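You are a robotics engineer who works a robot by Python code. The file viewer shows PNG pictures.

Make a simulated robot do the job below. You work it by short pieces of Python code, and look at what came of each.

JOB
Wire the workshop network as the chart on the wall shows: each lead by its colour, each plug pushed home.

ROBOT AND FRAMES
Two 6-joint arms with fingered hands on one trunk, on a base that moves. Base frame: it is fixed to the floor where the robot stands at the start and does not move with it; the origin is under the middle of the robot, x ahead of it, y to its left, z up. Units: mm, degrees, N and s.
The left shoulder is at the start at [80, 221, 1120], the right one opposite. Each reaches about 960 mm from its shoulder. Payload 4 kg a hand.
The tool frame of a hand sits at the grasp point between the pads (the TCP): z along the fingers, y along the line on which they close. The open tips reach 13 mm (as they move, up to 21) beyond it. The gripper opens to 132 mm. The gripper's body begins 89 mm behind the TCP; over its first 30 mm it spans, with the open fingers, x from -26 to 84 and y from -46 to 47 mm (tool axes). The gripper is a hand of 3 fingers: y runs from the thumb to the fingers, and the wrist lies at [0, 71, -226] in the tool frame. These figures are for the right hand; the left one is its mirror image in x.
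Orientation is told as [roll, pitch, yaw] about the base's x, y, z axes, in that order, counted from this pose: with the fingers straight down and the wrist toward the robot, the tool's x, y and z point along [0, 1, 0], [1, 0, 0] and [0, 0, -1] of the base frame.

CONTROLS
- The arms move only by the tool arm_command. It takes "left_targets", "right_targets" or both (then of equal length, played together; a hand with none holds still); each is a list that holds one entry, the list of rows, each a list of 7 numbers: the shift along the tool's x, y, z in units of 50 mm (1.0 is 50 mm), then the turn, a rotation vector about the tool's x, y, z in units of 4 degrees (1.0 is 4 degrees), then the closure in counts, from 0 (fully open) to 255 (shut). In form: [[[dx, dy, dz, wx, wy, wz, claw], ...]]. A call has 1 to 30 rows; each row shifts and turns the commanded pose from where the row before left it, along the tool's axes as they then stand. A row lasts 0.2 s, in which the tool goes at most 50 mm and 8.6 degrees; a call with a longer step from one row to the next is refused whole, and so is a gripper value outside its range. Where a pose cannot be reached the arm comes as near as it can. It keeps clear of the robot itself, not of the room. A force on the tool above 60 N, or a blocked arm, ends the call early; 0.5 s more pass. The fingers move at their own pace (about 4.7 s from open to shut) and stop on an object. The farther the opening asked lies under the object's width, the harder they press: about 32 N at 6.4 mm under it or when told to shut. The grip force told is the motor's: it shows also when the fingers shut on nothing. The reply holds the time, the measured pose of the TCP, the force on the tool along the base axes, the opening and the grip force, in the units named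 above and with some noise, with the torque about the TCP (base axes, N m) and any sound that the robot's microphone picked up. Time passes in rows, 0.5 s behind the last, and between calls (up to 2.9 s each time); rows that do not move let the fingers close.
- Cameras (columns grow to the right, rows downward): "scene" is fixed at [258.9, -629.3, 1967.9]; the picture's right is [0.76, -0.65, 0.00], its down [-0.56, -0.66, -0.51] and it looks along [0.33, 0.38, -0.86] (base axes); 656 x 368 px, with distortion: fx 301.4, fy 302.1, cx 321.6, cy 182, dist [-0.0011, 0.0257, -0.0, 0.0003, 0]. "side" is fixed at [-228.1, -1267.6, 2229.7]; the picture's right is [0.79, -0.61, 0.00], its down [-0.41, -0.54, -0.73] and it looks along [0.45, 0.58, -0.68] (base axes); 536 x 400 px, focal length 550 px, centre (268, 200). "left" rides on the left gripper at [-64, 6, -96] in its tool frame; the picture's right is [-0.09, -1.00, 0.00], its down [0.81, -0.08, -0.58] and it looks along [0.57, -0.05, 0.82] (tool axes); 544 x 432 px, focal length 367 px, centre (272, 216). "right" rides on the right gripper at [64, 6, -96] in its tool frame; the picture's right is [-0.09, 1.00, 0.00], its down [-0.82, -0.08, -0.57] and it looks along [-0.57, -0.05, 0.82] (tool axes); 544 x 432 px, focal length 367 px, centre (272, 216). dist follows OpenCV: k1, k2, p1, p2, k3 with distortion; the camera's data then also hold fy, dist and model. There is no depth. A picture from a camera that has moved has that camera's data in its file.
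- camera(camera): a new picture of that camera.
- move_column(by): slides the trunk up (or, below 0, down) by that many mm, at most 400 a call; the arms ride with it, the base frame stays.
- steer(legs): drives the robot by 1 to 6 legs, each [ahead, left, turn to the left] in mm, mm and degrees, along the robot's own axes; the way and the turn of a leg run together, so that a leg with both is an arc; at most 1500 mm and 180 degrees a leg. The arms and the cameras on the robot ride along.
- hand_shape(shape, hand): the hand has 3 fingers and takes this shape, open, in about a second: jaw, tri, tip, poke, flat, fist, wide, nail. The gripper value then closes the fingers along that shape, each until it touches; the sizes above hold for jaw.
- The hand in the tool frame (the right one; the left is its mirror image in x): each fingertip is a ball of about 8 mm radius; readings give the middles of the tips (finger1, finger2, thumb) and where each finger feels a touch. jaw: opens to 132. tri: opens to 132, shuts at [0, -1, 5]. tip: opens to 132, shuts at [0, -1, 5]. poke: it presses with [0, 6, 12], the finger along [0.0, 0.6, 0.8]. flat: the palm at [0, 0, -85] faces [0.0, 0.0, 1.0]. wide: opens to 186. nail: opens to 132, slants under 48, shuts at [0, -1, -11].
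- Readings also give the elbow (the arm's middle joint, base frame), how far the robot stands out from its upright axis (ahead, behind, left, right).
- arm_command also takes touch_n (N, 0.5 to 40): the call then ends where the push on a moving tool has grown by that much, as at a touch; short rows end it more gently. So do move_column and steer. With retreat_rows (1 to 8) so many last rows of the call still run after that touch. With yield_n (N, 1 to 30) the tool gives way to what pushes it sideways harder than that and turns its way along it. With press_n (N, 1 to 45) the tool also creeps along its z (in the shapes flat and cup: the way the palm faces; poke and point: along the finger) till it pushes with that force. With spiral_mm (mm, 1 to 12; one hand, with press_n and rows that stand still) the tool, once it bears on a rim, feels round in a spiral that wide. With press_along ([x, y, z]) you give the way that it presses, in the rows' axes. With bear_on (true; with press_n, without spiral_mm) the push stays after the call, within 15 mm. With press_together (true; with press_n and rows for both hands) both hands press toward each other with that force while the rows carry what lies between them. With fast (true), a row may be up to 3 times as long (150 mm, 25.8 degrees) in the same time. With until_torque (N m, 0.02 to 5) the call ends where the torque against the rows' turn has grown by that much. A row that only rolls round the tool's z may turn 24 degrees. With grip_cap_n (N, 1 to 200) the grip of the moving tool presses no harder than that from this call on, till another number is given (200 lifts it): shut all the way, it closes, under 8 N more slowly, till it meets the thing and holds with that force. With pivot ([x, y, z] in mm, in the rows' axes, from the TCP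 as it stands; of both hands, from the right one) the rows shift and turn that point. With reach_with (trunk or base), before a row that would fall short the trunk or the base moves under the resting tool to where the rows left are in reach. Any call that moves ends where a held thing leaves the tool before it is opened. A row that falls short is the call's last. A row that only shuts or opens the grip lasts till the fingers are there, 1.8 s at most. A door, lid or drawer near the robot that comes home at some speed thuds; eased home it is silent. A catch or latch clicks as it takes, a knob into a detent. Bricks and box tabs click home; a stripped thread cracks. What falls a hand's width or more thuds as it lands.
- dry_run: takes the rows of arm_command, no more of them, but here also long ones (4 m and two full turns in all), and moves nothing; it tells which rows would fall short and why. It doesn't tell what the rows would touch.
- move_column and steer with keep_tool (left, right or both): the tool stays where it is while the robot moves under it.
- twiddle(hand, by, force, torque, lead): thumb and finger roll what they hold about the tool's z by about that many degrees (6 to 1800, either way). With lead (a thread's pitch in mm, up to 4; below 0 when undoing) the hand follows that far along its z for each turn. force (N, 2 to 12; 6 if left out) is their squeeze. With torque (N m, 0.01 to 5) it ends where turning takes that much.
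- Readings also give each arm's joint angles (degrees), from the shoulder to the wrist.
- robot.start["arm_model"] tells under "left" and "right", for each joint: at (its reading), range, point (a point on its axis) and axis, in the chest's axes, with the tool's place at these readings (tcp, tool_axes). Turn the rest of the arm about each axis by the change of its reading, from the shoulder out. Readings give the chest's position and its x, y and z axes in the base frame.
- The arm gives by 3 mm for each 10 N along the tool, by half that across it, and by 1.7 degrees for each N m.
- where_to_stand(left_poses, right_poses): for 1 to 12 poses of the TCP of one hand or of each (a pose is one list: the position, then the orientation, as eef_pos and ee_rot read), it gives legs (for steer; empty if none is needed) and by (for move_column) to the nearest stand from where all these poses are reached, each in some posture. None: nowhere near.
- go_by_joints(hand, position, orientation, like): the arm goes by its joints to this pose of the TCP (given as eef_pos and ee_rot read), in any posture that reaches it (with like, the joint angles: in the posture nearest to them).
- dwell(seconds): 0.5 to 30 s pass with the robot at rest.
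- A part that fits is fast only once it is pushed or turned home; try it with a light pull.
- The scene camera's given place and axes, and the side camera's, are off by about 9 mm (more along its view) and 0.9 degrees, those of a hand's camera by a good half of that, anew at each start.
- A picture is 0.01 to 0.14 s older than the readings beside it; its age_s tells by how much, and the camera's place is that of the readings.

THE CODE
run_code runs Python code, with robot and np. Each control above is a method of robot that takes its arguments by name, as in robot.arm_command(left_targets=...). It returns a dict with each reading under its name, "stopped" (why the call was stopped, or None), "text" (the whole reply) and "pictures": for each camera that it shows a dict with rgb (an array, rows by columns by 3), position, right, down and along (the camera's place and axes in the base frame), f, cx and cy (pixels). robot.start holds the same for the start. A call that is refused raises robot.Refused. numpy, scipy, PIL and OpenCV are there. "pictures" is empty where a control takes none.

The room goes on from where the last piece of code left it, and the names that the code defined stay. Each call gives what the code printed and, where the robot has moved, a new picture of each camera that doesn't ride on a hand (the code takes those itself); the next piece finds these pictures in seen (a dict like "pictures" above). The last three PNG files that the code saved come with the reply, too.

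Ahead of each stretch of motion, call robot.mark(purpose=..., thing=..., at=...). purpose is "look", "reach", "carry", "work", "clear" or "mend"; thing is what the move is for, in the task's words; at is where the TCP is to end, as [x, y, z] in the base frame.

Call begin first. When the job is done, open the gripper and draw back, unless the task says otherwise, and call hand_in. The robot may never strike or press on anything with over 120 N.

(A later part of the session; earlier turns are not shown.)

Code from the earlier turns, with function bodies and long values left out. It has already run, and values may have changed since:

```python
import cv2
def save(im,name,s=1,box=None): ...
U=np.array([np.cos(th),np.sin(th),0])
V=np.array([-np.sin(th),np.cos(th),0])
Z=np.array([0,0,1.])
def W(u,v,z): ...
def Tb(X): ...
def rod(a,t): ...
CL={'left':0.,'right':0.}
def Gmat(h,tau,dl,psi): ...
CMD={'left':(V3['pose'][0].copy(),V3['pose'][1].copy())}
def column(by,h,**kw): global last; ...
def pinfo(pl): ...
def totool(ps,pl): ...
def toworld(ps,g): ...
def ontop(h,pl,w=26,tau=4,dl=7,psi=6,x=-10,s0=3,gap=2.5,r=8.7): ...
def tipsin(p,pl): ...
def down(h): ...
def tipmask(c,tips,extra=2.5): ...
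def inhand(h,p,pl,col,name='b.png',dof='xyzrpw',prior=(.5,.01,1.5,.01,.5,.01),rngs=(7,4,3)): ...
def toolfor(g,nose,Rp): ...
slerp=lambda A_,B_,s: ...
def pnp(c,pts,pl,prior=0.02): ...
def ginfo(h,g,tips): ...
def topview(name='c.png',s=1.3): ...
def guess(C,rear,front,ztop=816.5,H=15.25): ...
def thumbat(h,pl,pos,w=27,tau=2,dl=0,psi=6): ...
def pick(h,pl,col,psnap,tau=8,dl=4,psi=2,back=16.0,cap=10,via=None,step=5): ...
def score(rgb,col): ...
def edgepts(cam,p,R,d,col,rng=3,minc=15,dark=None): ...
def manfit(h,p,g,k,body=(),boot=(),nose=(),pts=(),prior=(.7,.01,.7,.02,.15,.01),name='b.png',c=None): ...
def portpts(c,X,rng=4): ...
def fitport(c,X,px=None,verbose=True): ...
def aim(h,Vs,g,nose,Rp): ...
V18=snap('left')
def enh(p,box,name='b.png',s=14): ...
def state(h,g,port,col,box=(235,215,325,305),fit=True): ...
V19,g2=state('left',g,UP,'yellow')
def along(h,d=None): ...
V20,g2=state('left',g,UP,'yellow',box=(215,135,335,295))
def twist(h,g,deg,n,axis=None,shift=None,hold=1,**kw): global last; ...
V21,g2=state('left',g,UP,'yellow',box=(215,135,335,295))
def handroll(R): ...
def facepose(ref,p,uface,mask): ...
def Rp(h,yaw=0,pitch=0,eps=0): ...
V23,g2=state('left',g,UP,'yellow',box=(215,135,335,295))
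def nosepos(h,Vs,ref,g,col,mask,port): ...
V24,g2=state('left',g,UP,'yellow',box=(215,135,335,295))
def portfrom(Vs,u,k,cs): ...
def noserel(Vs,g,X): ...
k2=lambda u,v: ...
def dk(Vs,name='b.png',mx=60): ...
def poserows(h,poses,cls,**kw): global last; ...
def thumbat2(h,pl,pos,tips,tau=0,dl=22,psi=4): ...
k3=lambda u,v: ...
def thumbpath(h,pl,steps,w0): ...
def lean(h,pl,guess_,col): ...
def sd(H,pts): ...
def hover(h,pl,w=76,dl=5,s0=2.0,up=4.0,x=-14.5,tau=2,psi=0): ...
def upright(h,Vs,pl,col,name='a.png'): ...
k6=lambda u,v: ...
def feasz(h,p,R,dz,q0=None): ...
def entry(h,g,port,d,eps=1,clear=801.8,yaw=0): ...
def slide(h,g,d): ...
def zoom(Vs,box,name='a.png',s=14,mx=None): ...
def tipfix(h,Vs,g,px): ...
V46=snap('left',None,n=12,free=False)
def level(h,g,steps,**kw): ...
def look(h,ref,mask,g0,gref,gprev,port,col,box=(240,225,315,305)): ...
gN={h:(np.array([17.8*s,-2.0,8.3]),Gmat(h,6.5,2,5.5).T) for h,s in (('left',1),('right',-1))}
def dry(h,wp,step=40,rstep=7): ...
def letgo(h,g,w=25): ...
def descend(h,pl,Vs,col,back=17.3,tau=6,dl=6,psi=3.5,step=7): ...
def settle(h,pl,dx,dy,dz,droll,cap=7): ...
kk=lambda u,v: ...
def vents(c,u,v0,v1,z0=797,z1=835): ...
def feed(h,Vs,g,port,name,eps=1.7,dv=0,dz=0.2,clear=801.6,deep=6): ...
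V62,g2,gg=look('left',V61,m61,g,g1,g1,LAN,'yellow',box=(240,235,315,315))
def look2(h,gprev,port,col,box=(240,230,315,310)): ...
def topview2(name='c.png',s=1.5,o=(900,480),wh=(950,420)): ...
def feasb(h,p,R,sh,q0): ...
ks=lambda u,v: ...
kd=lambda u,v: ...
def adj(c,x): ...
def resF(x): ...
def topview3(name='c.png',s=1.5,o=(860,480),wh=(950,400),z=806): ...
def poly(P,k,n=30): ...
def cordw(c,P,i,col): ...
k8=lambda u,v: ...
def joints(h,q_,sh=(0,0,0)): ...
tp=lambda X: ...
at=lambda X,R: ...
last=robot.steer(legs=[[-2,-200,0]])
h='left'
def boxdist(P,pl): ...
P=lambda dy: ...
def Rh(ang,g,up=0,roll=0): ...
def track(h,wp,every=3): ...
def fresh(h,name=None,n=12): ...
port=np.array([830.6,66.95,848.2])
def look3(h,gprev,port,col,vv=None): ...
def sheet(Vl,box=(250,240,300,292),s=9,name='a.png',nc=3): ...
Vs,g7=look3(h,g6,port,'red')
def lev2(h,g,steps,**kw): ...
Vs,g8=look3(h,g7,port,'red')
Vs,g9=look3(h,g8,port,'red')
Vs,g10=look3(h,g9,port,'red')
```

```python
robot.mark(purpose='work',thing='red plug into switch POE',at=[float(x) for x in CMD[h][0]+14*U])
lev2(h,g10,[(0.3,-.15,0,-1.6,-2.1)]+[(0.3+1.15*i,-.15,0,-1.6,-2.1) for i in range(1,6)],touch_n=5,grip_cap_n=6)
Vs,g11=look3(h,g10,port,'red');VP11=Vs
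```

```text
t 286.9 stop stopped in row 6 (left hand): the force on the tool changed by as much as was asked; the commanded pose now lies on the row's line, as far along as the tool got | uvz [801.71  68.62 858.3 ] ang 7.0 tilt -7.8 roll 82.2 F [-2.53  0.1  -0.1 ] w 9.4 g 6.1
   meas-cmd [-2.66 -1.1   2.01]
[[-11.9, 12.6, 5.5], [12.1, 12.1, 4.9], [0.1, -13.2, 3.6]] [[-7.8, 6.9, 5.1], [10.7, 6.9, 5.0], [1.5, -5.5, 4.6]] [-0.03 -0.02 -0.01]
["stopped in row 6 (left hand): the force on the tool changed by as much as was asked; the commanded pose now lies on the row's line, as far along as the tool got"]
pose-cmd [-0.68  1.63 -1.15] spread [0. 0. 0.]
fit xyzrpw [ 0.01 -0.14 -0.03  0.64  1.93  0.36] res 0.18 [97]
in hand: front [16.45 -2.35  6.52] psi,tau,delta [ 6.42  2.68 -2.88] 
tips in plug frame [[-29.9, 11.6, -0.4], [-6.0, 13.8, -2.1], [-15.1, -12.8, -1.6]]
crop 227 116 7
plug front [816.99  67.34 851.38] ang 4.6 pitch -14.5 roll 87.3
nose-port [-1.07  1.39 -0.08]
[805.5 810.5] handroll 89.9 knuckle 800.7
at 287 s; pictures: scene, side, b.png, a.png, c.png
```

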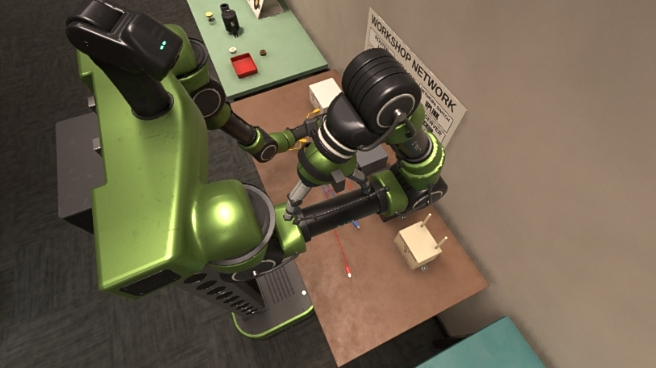

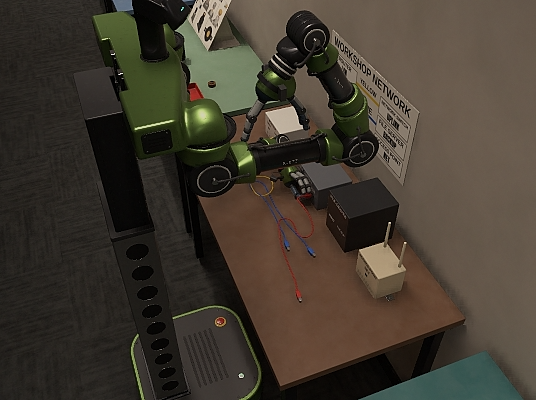

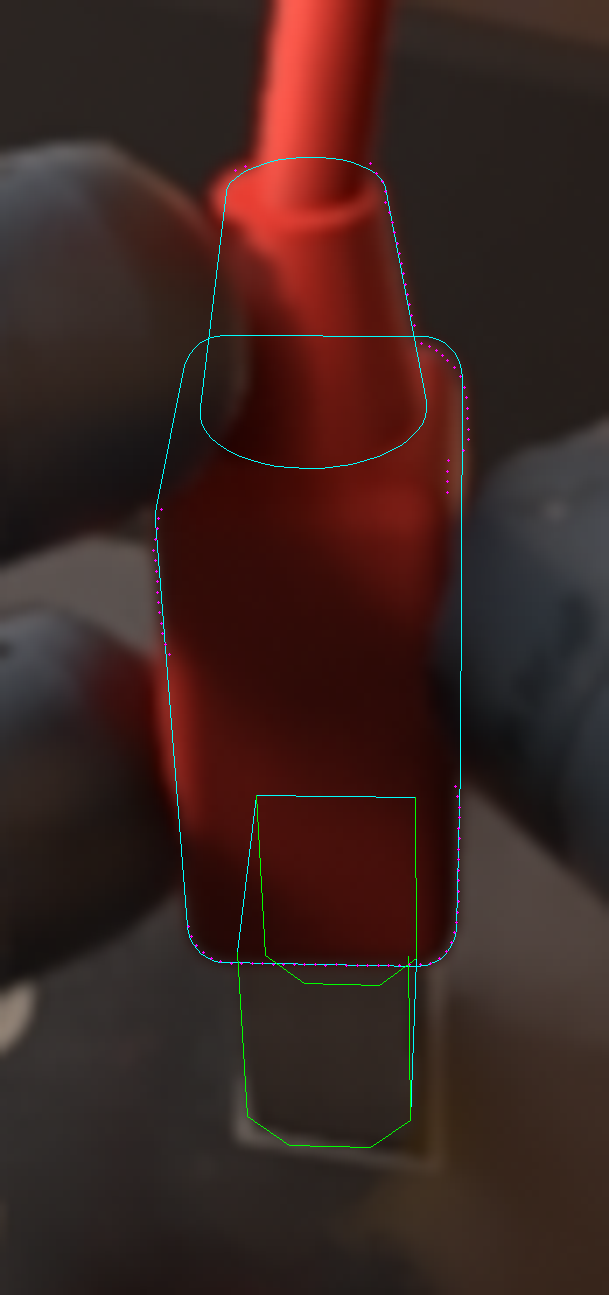

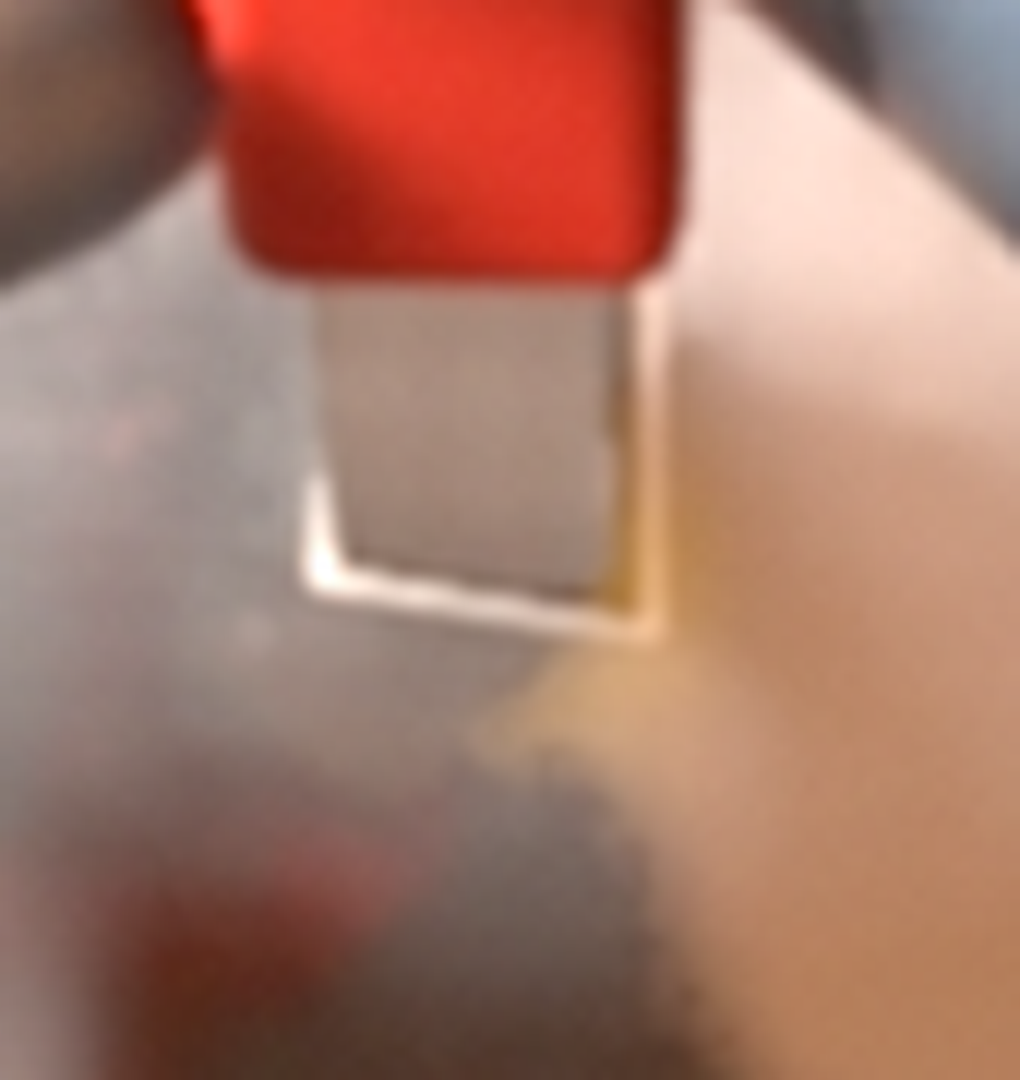

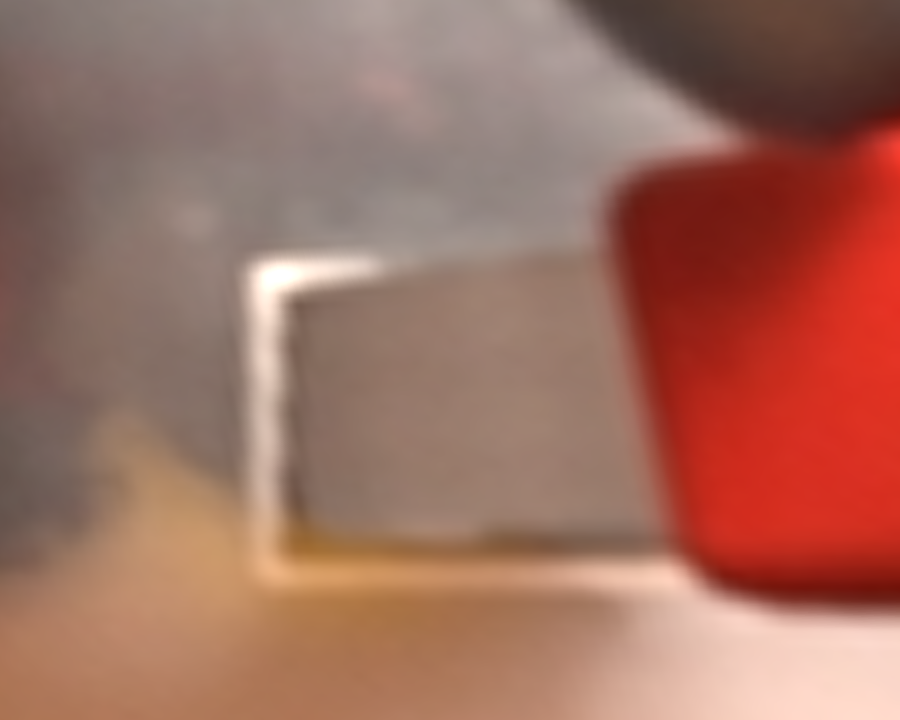

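```python
ims=[]
for nm in ('V33','V34','V35','V36','V37','V38','V39','V40','V41','V42','V43','V44'):
    Vx=globals()[nm];im=Vx['rgb'][0:400,80:480].astype(np.float32);im=(im/255)**.8*255
    im=np.ascontiguousarray(im.clip(0,255).astype(np.uint8));cv2.putText(im,nm,(5,20),0,.7,(255,255,255),2);ims.append(im)
save(np.vstack([np.hstack(ims[i:i+4]) for i in (0,4,8)]),'a.png')
sheet([V18,V19,V20,V21,V23,V24,V46,V62,VP11],name='b.png')
```

```text
at 287 s; pictures: a.png, b.png
```

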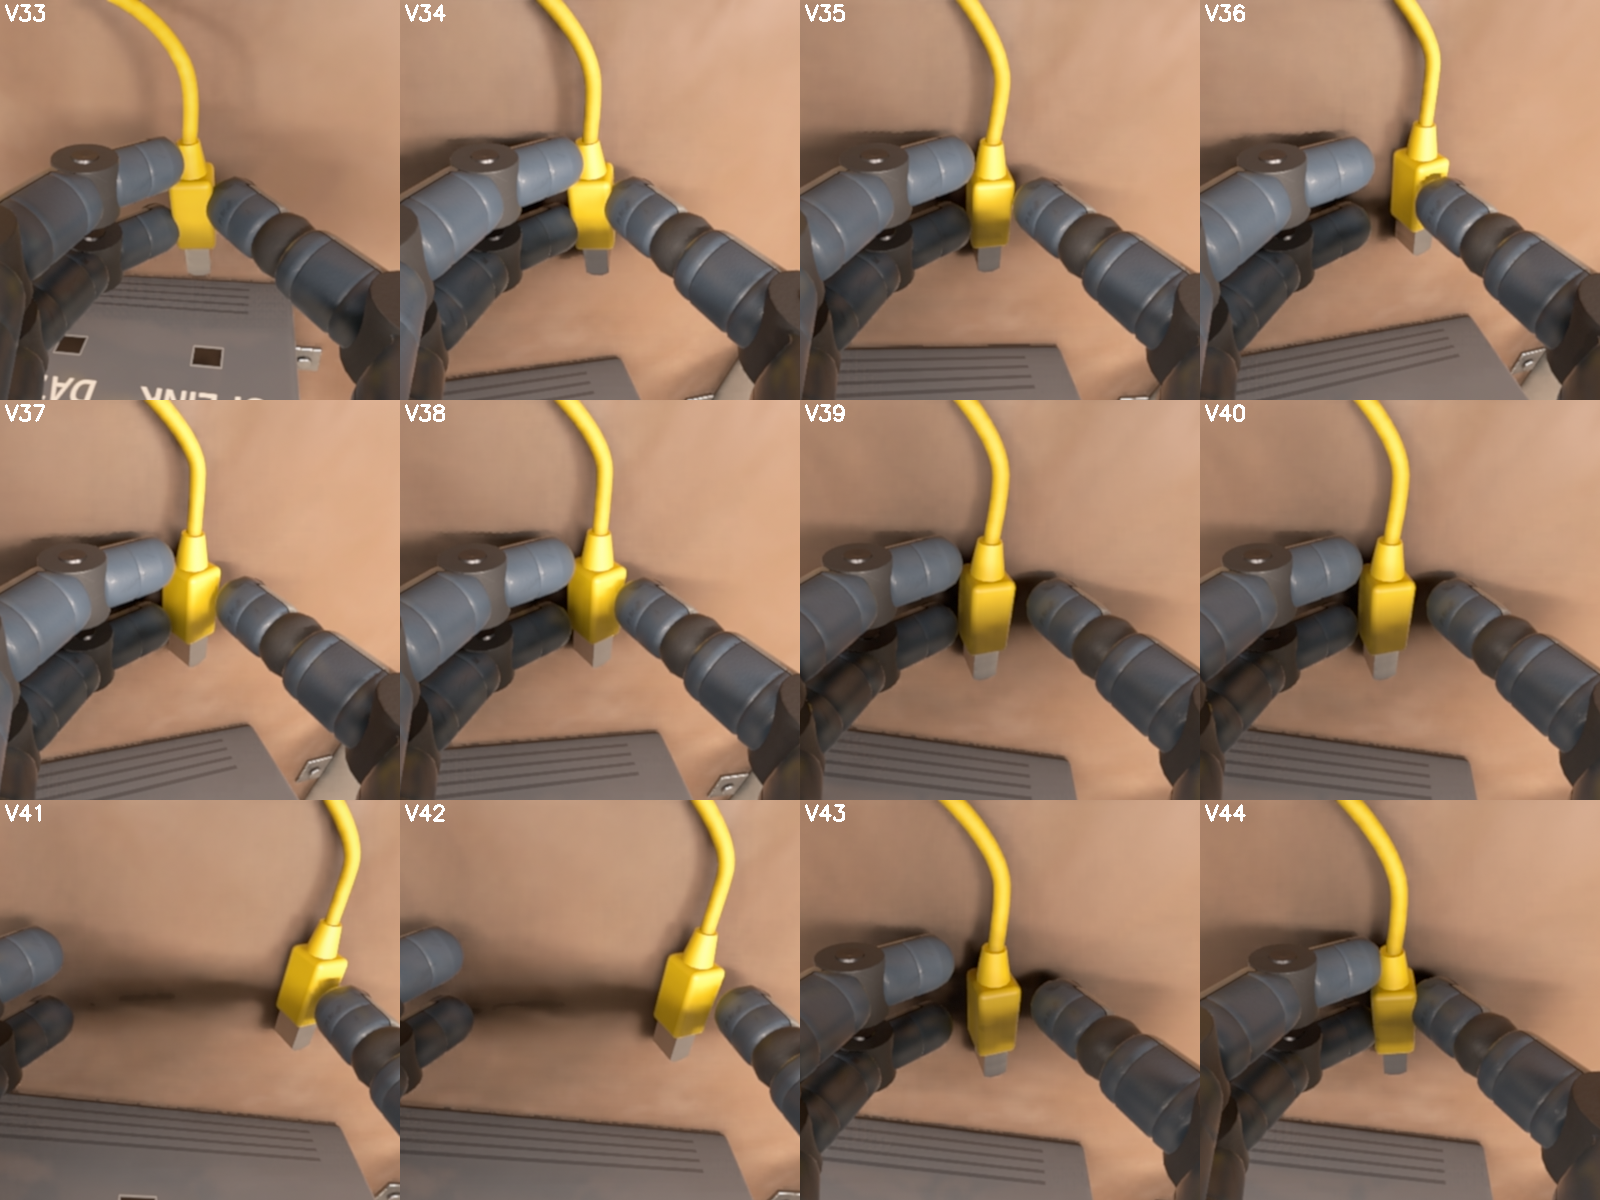

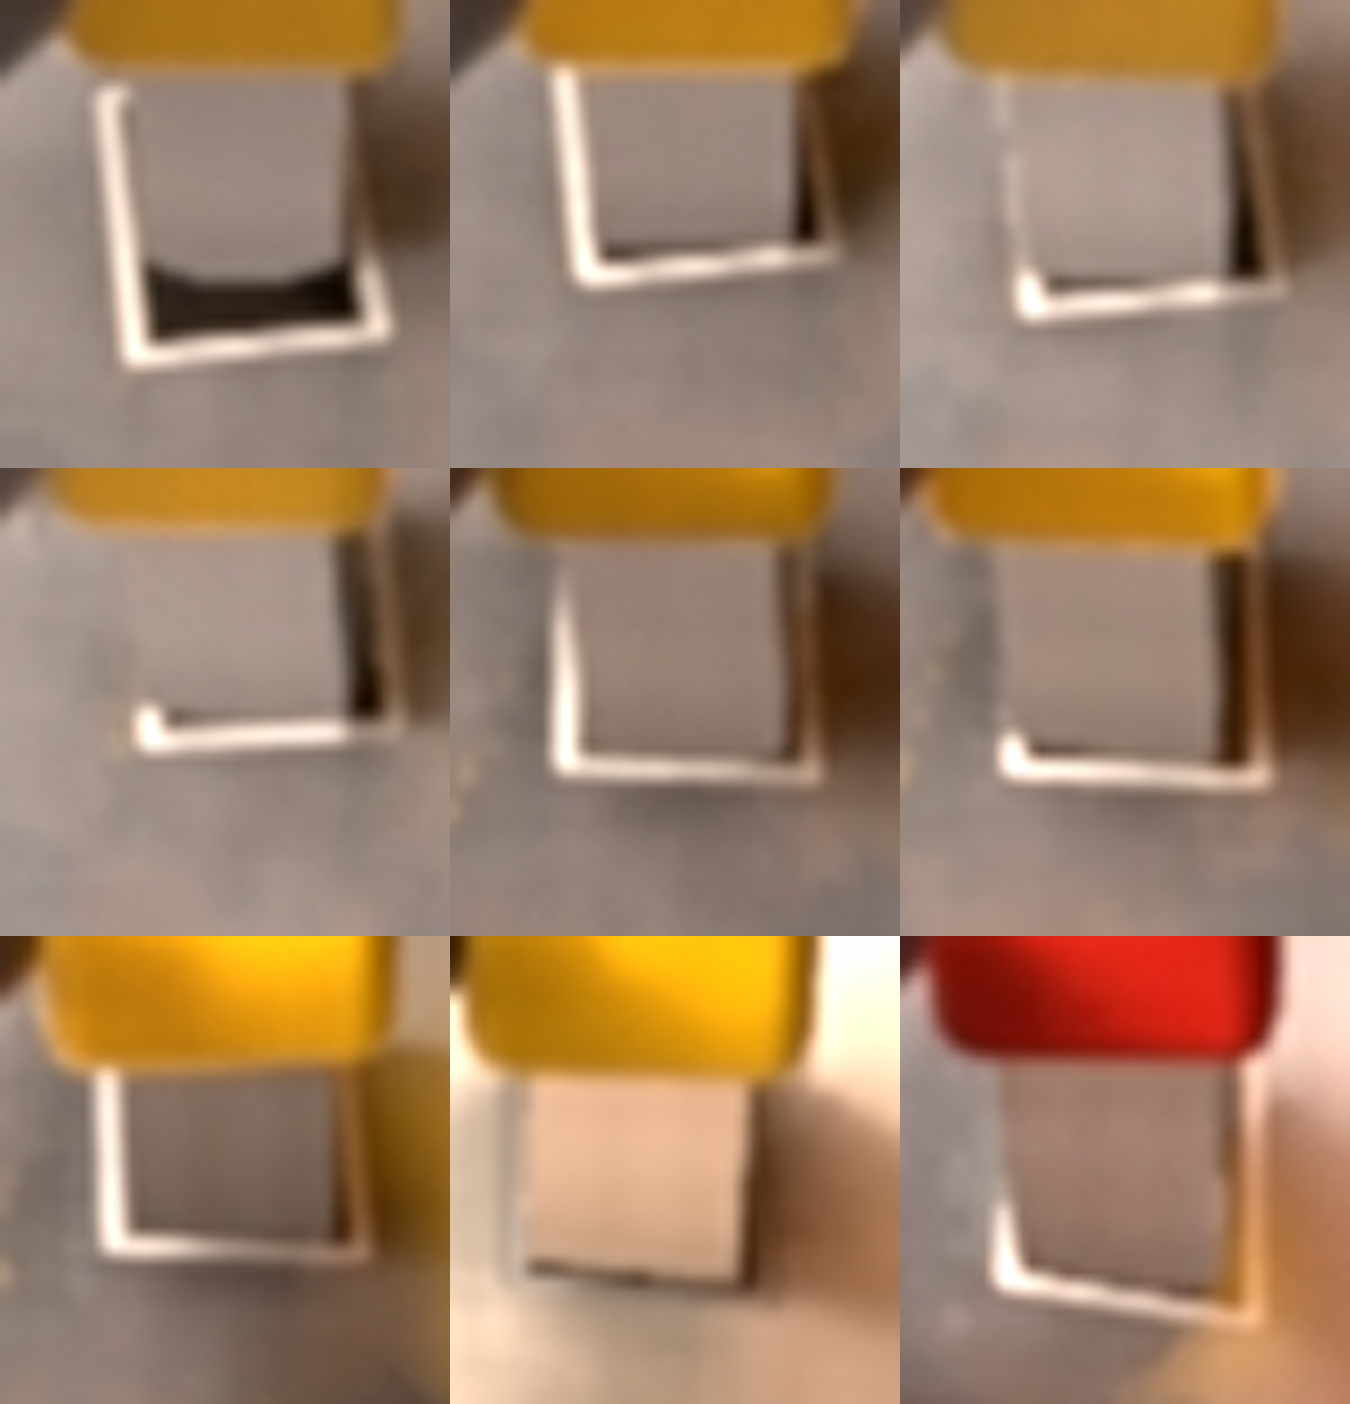

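```python
for nm in ('V47','V63','V64'):
    Vx=globals()[nm];gx=inhand(h,Vx,(gN['left'][0],Gmat(h,5,3,5).T),'yellow',name=None);pinfo(toworld(Vx['pose'],gx))
robot.mark(purpose='mend',thing='red plug sits rolled in the pinch',at=[float(x) for x in CMD[h][0]])
lev2(h,g11,[(-.3,.4,.4,2,1.5),(-.3,.8,.7,4,5),(-.3,1.1,.8,6,10),(-.3,1.3,.8,7,16),(-.3,1.5,.8,7.5,22)],touch_n=8,grip_cap_n=3)
Vs,g12=look3(h,(g11[0],Gmat(h,4,6,6.4).T),port,'red');VP12=Vs
```

```text
fit xyzrpw [-0.1  -0.18 -0.07 -2.03  0.77 -0.58] res 0.18 [90]
in hand: front [17.7  -2.32  8.06] psi,tau,delta [5.73 4.05 4.96] 
tips in plug frame [[-30.7, 11.5, 0.5], [-7.4, 12.7, -1.5], [-16.6, -13.3, -3.8]]
plug front [824.82 265.92 850.03] ang 3.4 pitch -2.4 roll 88.5
fit xyzrpw [-0.48 -0.22 -0.59  0.41  5.65  0.53] res 0.17 [102]
in hand: front [17.42 -2.15  6.39] psi,tau,delta [ 4.43 -0.6   2.13] 
tips in plug frame [[-30.5, 11.0, -0.8], [-6.1, 13.1, -1.1], [-16.6, -12.9, -4.0]]
plug front [823.53 436.69 849.5 ] ang 5.6 pitch -2.8 roll 86.6
fit xyzrpw [-0.11 -0.01 -0.34 -0.41  3.97  1.4 ] res 0.30 [87]
in hand: front [17.79 -1.75  7.04] psi,tau,delta [3.61 1.01 3.11] 
tips in plug frame [[-30.8, 9.8, -1.8], [-6.3, 12.8, -2.1], [-17.2, -11.9, -4.3]]
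plug front [830.23 436.68 849.39] ang 3.4 pitch 0.1 roll 84.9
t 288.6 stop None | uvz [800.68  71.86 855.7 ] ang 4.6 tilt 0.0 roll 69.2 F [-2.72 -0.68 -0.6 ] w 9.0 g 3.0
   meas-cmd [ 0.71  0.82 -0.73]
[[-11.9, 12.6, 5.5], [12.1, 12.1, 4.9], [-0.4, -13.6, 4.0]] [[-8.0, 6.8, 5.3], [10.7, 4.6, 6.1], [1.2, -7.4, 4.5]] [-0.02  0.   -0.06]
[]
pose-cmd [ 1.07  1.   -0.68] spread [0. 0. 0.]
fit xyzrpw [-0.36  0.21  1.04 -0.08  0.14 -0.69] res 0.13 [90]
in hand: front [16.02 -2.15  7.49] psi,tau,delta [7.09 3.85 6.07] 
tips in plug frame [[-29.5, 11.3, 1.5], [-5.7, 13.8, -0.8], [-15.2, -13.0, -3.6]]
crop 227 115 7
plug front [817.86  67.3  851.14] ang 2.8 pitch -7.8 roll 75.1
nose-port [0.13 0.97 1.17]
[811.] handroll 69.1 knuckle 818.1
at 289 s; pictures: scene, side, b.png, a.png, c.png
```

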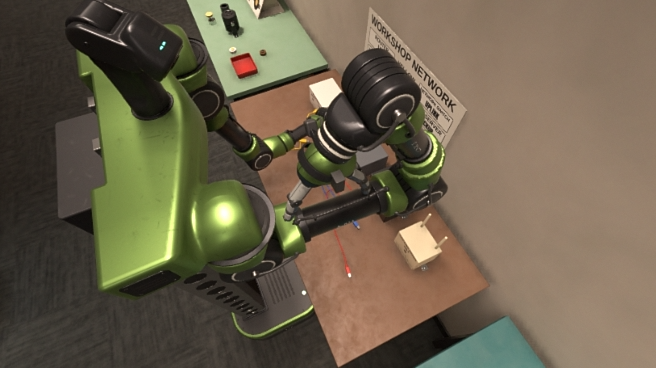

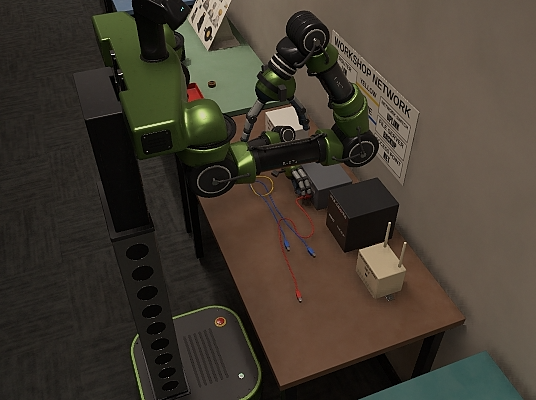

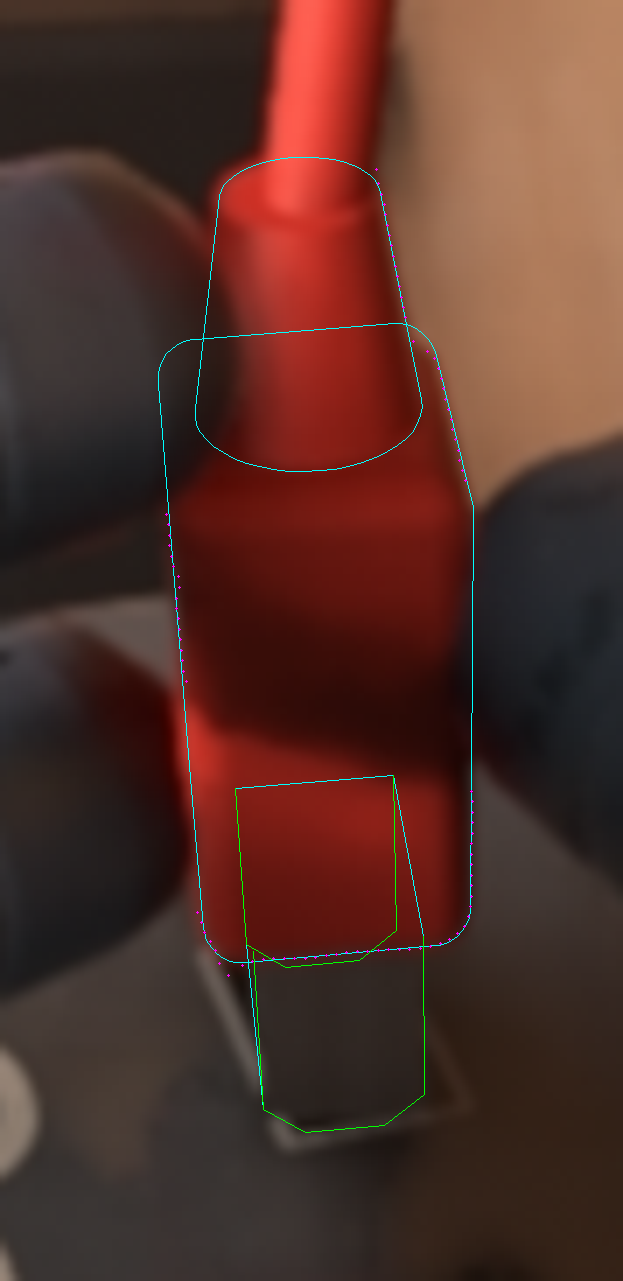

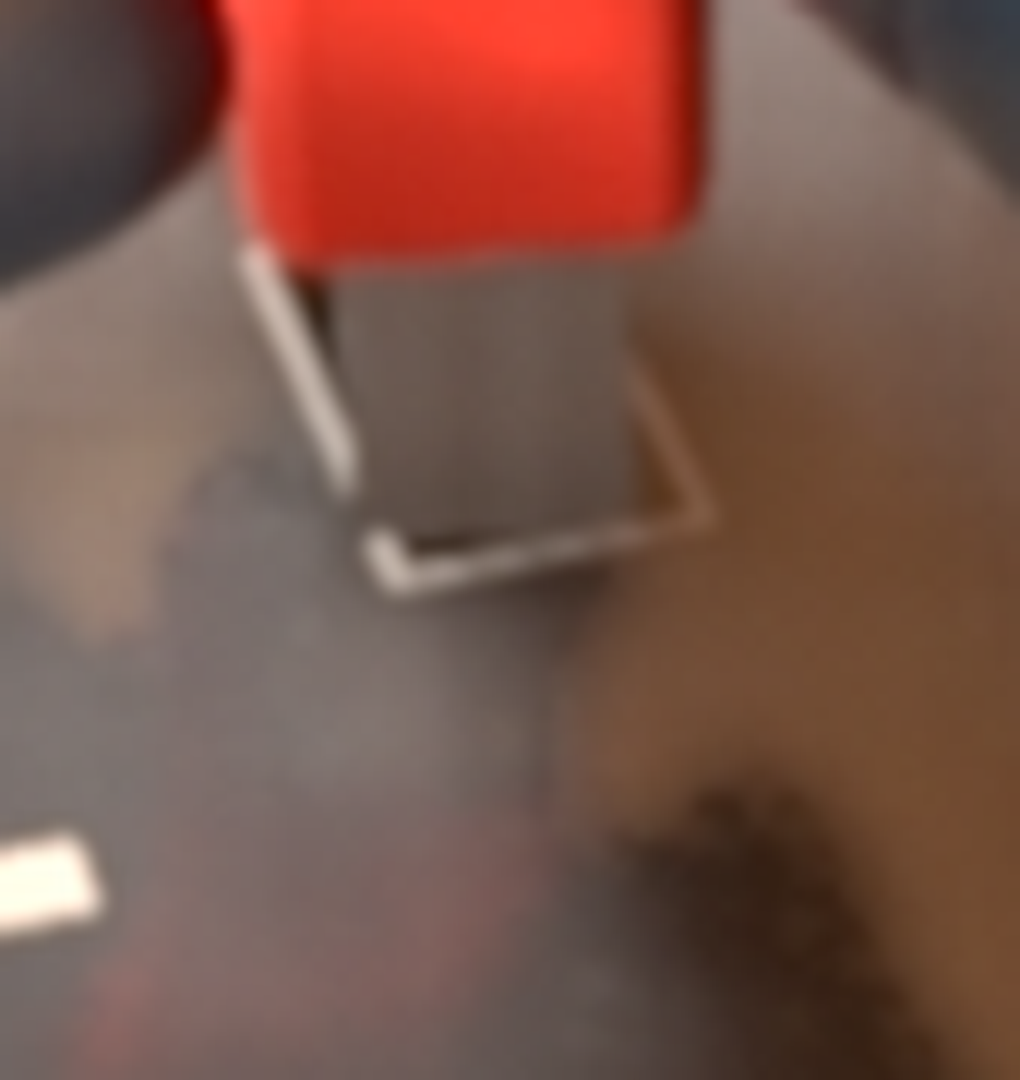

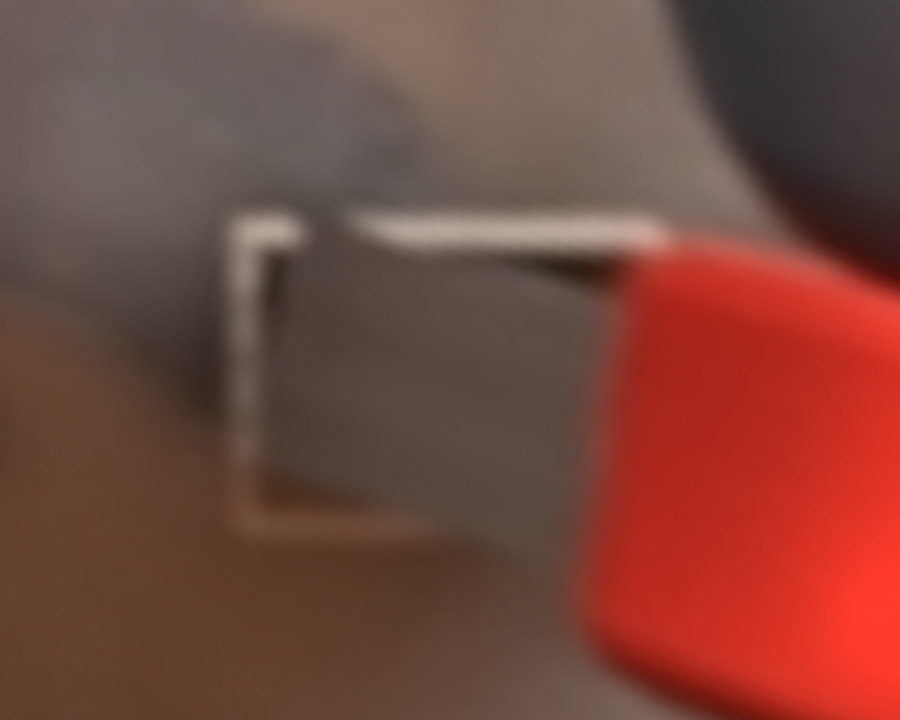

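```python
lev2(h,g12,[(-2.4,0,0,0,-1),(-2.8,-.2,-.3,0,-7),(-2.8,-.3,-.5,-.8,-13),(-2.8,-.3,-.6,-1.5,-17)],grip_cap_n=5)
Vs,g13=look3(h,(g12[0],Gmat(h,4,1,6.4).T),port,'red');VP13=Vs
```

```text
t 290.1 stop None | uvz [798.08  71.84 853.9 ] ang 7.0 tilt -2.4 roll 85.1 F [1.29 0.58 0.3 ] w 8.3 g 2.9
   meas-cmd [ 1.46  1.47 -0.8 ]
[[-11.9, 12.9, 4.9], [12.1, 12.1, 4.9], [-0.3, -12.4, 4.0]] [[-8.7, 7.5, 6.0], [10.6, 6.0, 5.2], [1.4, -6.1, 4.3]] [ 0.02 -0.02  0.02]
[]
pose-cmd [ 2.22  2.46 -0.64] spread [0. 0. 0.]
fit xyzrpw [ 0.79 -0.02  0.19  3.2  -0.29 -0.9 ] res 0.15 [87]
in hand: front [16.76 -2.45  7.79] psi,tau,delta [ 7.06  4.66 -2.15] 
tips in plug frame [[-30.5, 11.6, -1.1], [-6.7, 13.7, -3.0], [-15.9, -12.1, -2.0]]
crop 226 117 7
plug front [817.01  68.32 850.46] ang 3.1 pitch -10.0 roll 83.7
nose-port [-0.81  2.07 -0.  ]
[804.2 807.7 812.7 823.1] handroll 85.7 knuckle 801.7
at 290 s; pictures: scene, side, b.png, a.png, c.png
```

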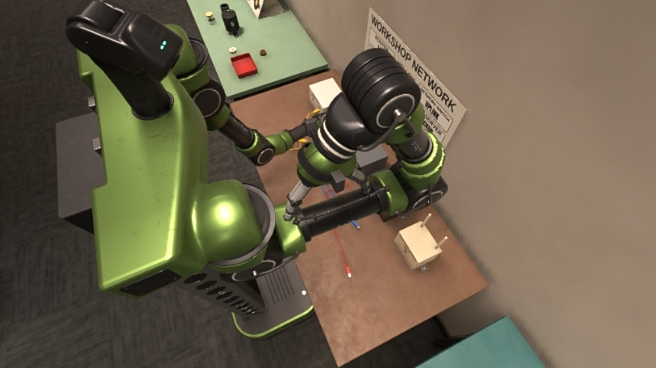

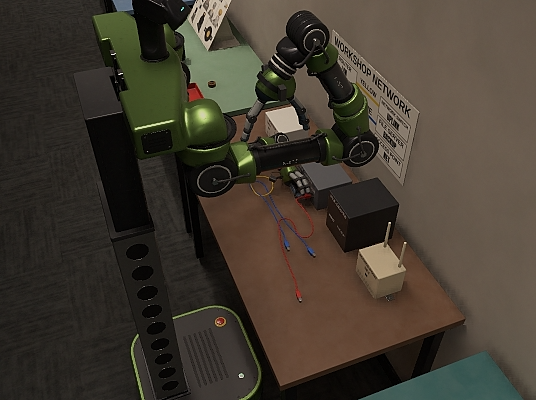

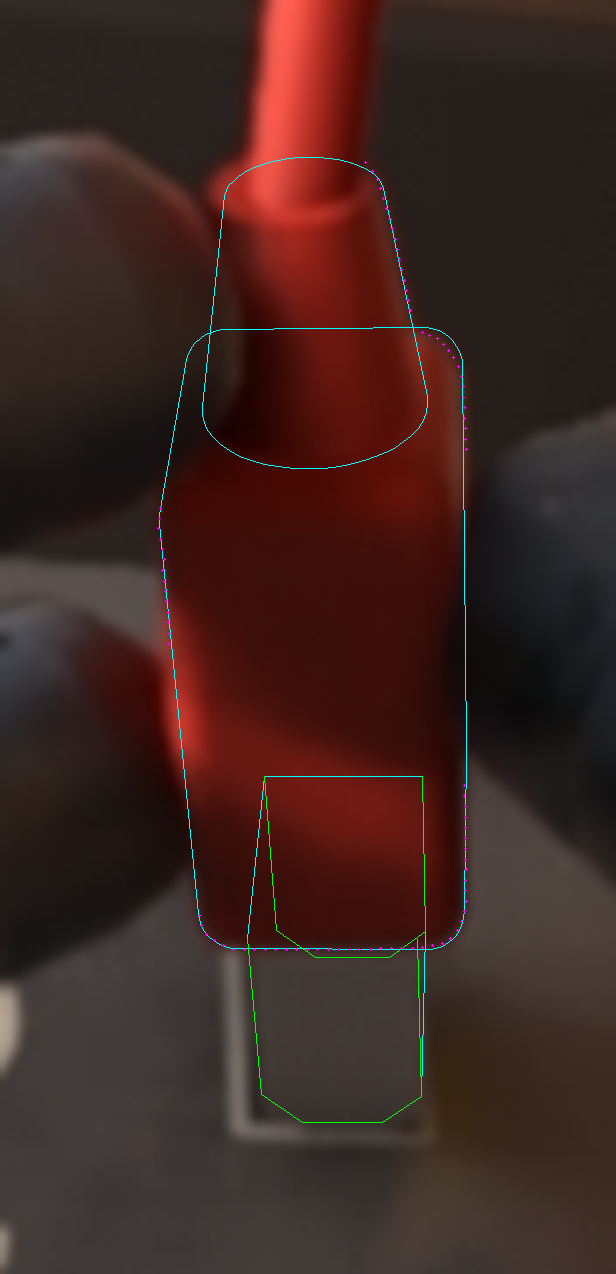

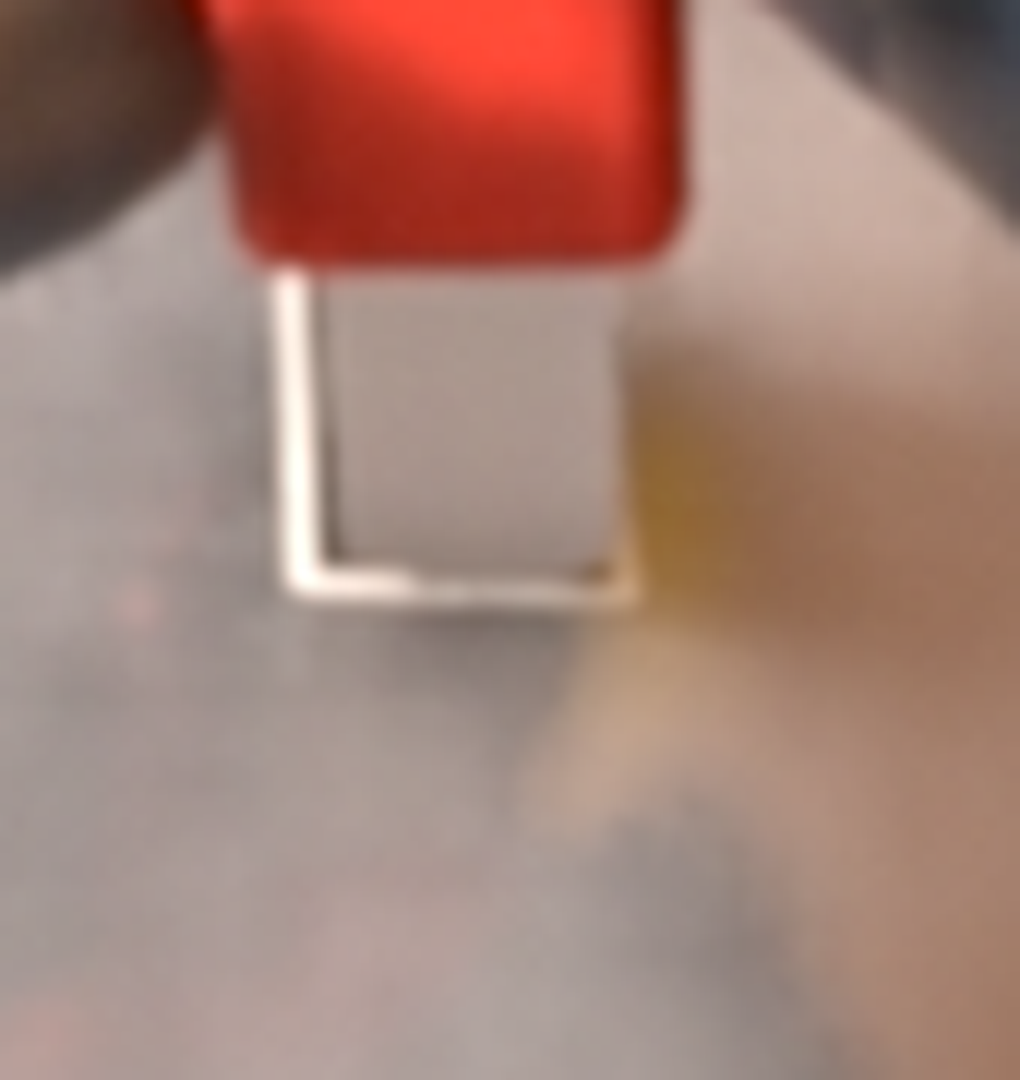

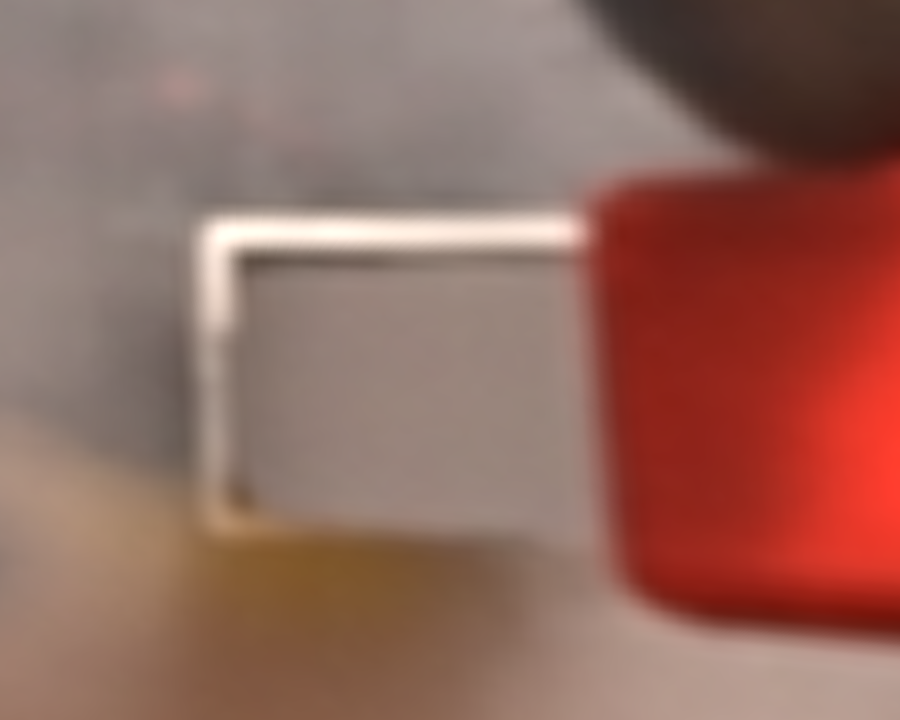

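```python
robot.mark(purpose='work',thing='red plug into switch POE',at=[float(x) for x in CMD[h][0]+14*U])
lev2(h,g13,[(0.2,-.8,.1,.5,.5),(1.3,-.8,-.1,1,1.1),(2.3,-.8,-.7,1.5,1.7),(3.3,-.7,-1.2,1.8,2.1),(4.3,-.6,-1.4,2.1,2.3),(5.3,-.5,-1.4,2.4,2.5),(6.3,-.4,-1.4,2.7,2.7)],touch_n=6,grip_cap_n=6)
Vs,g14=look3(h,g13,port,'red');VP14=Vs
```

```text
t 292.1 stop stopped in row 7 (left hand): the force on the tool changed by as much as was asked; the commanded pose now lies on the row's line, as far along as the tool got | uvz [799.93  69.77 852.9 ] ang 6.2 tilt -0.3 roll 84.0 F [-3.31  0.29  3.1 ] w 8.2 g 6.3
   meas-cmd [-2.84  0.11  0.58]
[[-12.0, 11.9, 5.1], [11.8, 13.3, 4.4], [0.1, -11.9, 4.1]] [[-7.7, 7.9, 5.6], [11.8, 6.9, 5.6], [0.5, -6.8, 4.1]] [-0.03 -0.02 -0.03]
["stopped in row 7 (left hand): the force on the tool changed by as much as was asked; the commanded pose now lies on the row's line, as far along as the tool got"]
pose-cmd [0.72 1.27 0.1 ] spread [0. 0. 0.]
fit xyzrpw [-0.23  0.65 -0.14 -0.82 -0.4   2.96] res 0.10 [84]
in hand: front [16.69 -1.11  7.78] psi,tau,delta [ 4.17  4.99 -1.29] 
tips in plug frame [[-29.7, 10.8, -0.5], [-6.2, 13.9, -3.3], [-16.0, -12.1, -2.0]]
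crop 226 117 7
plug front [818.78  66.54 851.11] ang 1.8 pitch -5.0 roll 82.7
nose-port [1.12 0.01 1.77]
[803.1 813.6 823.9] handroll 84.0 knuckle 802.0
at 292 s; pictures: scene, side, b.png, a.png, c.png
```

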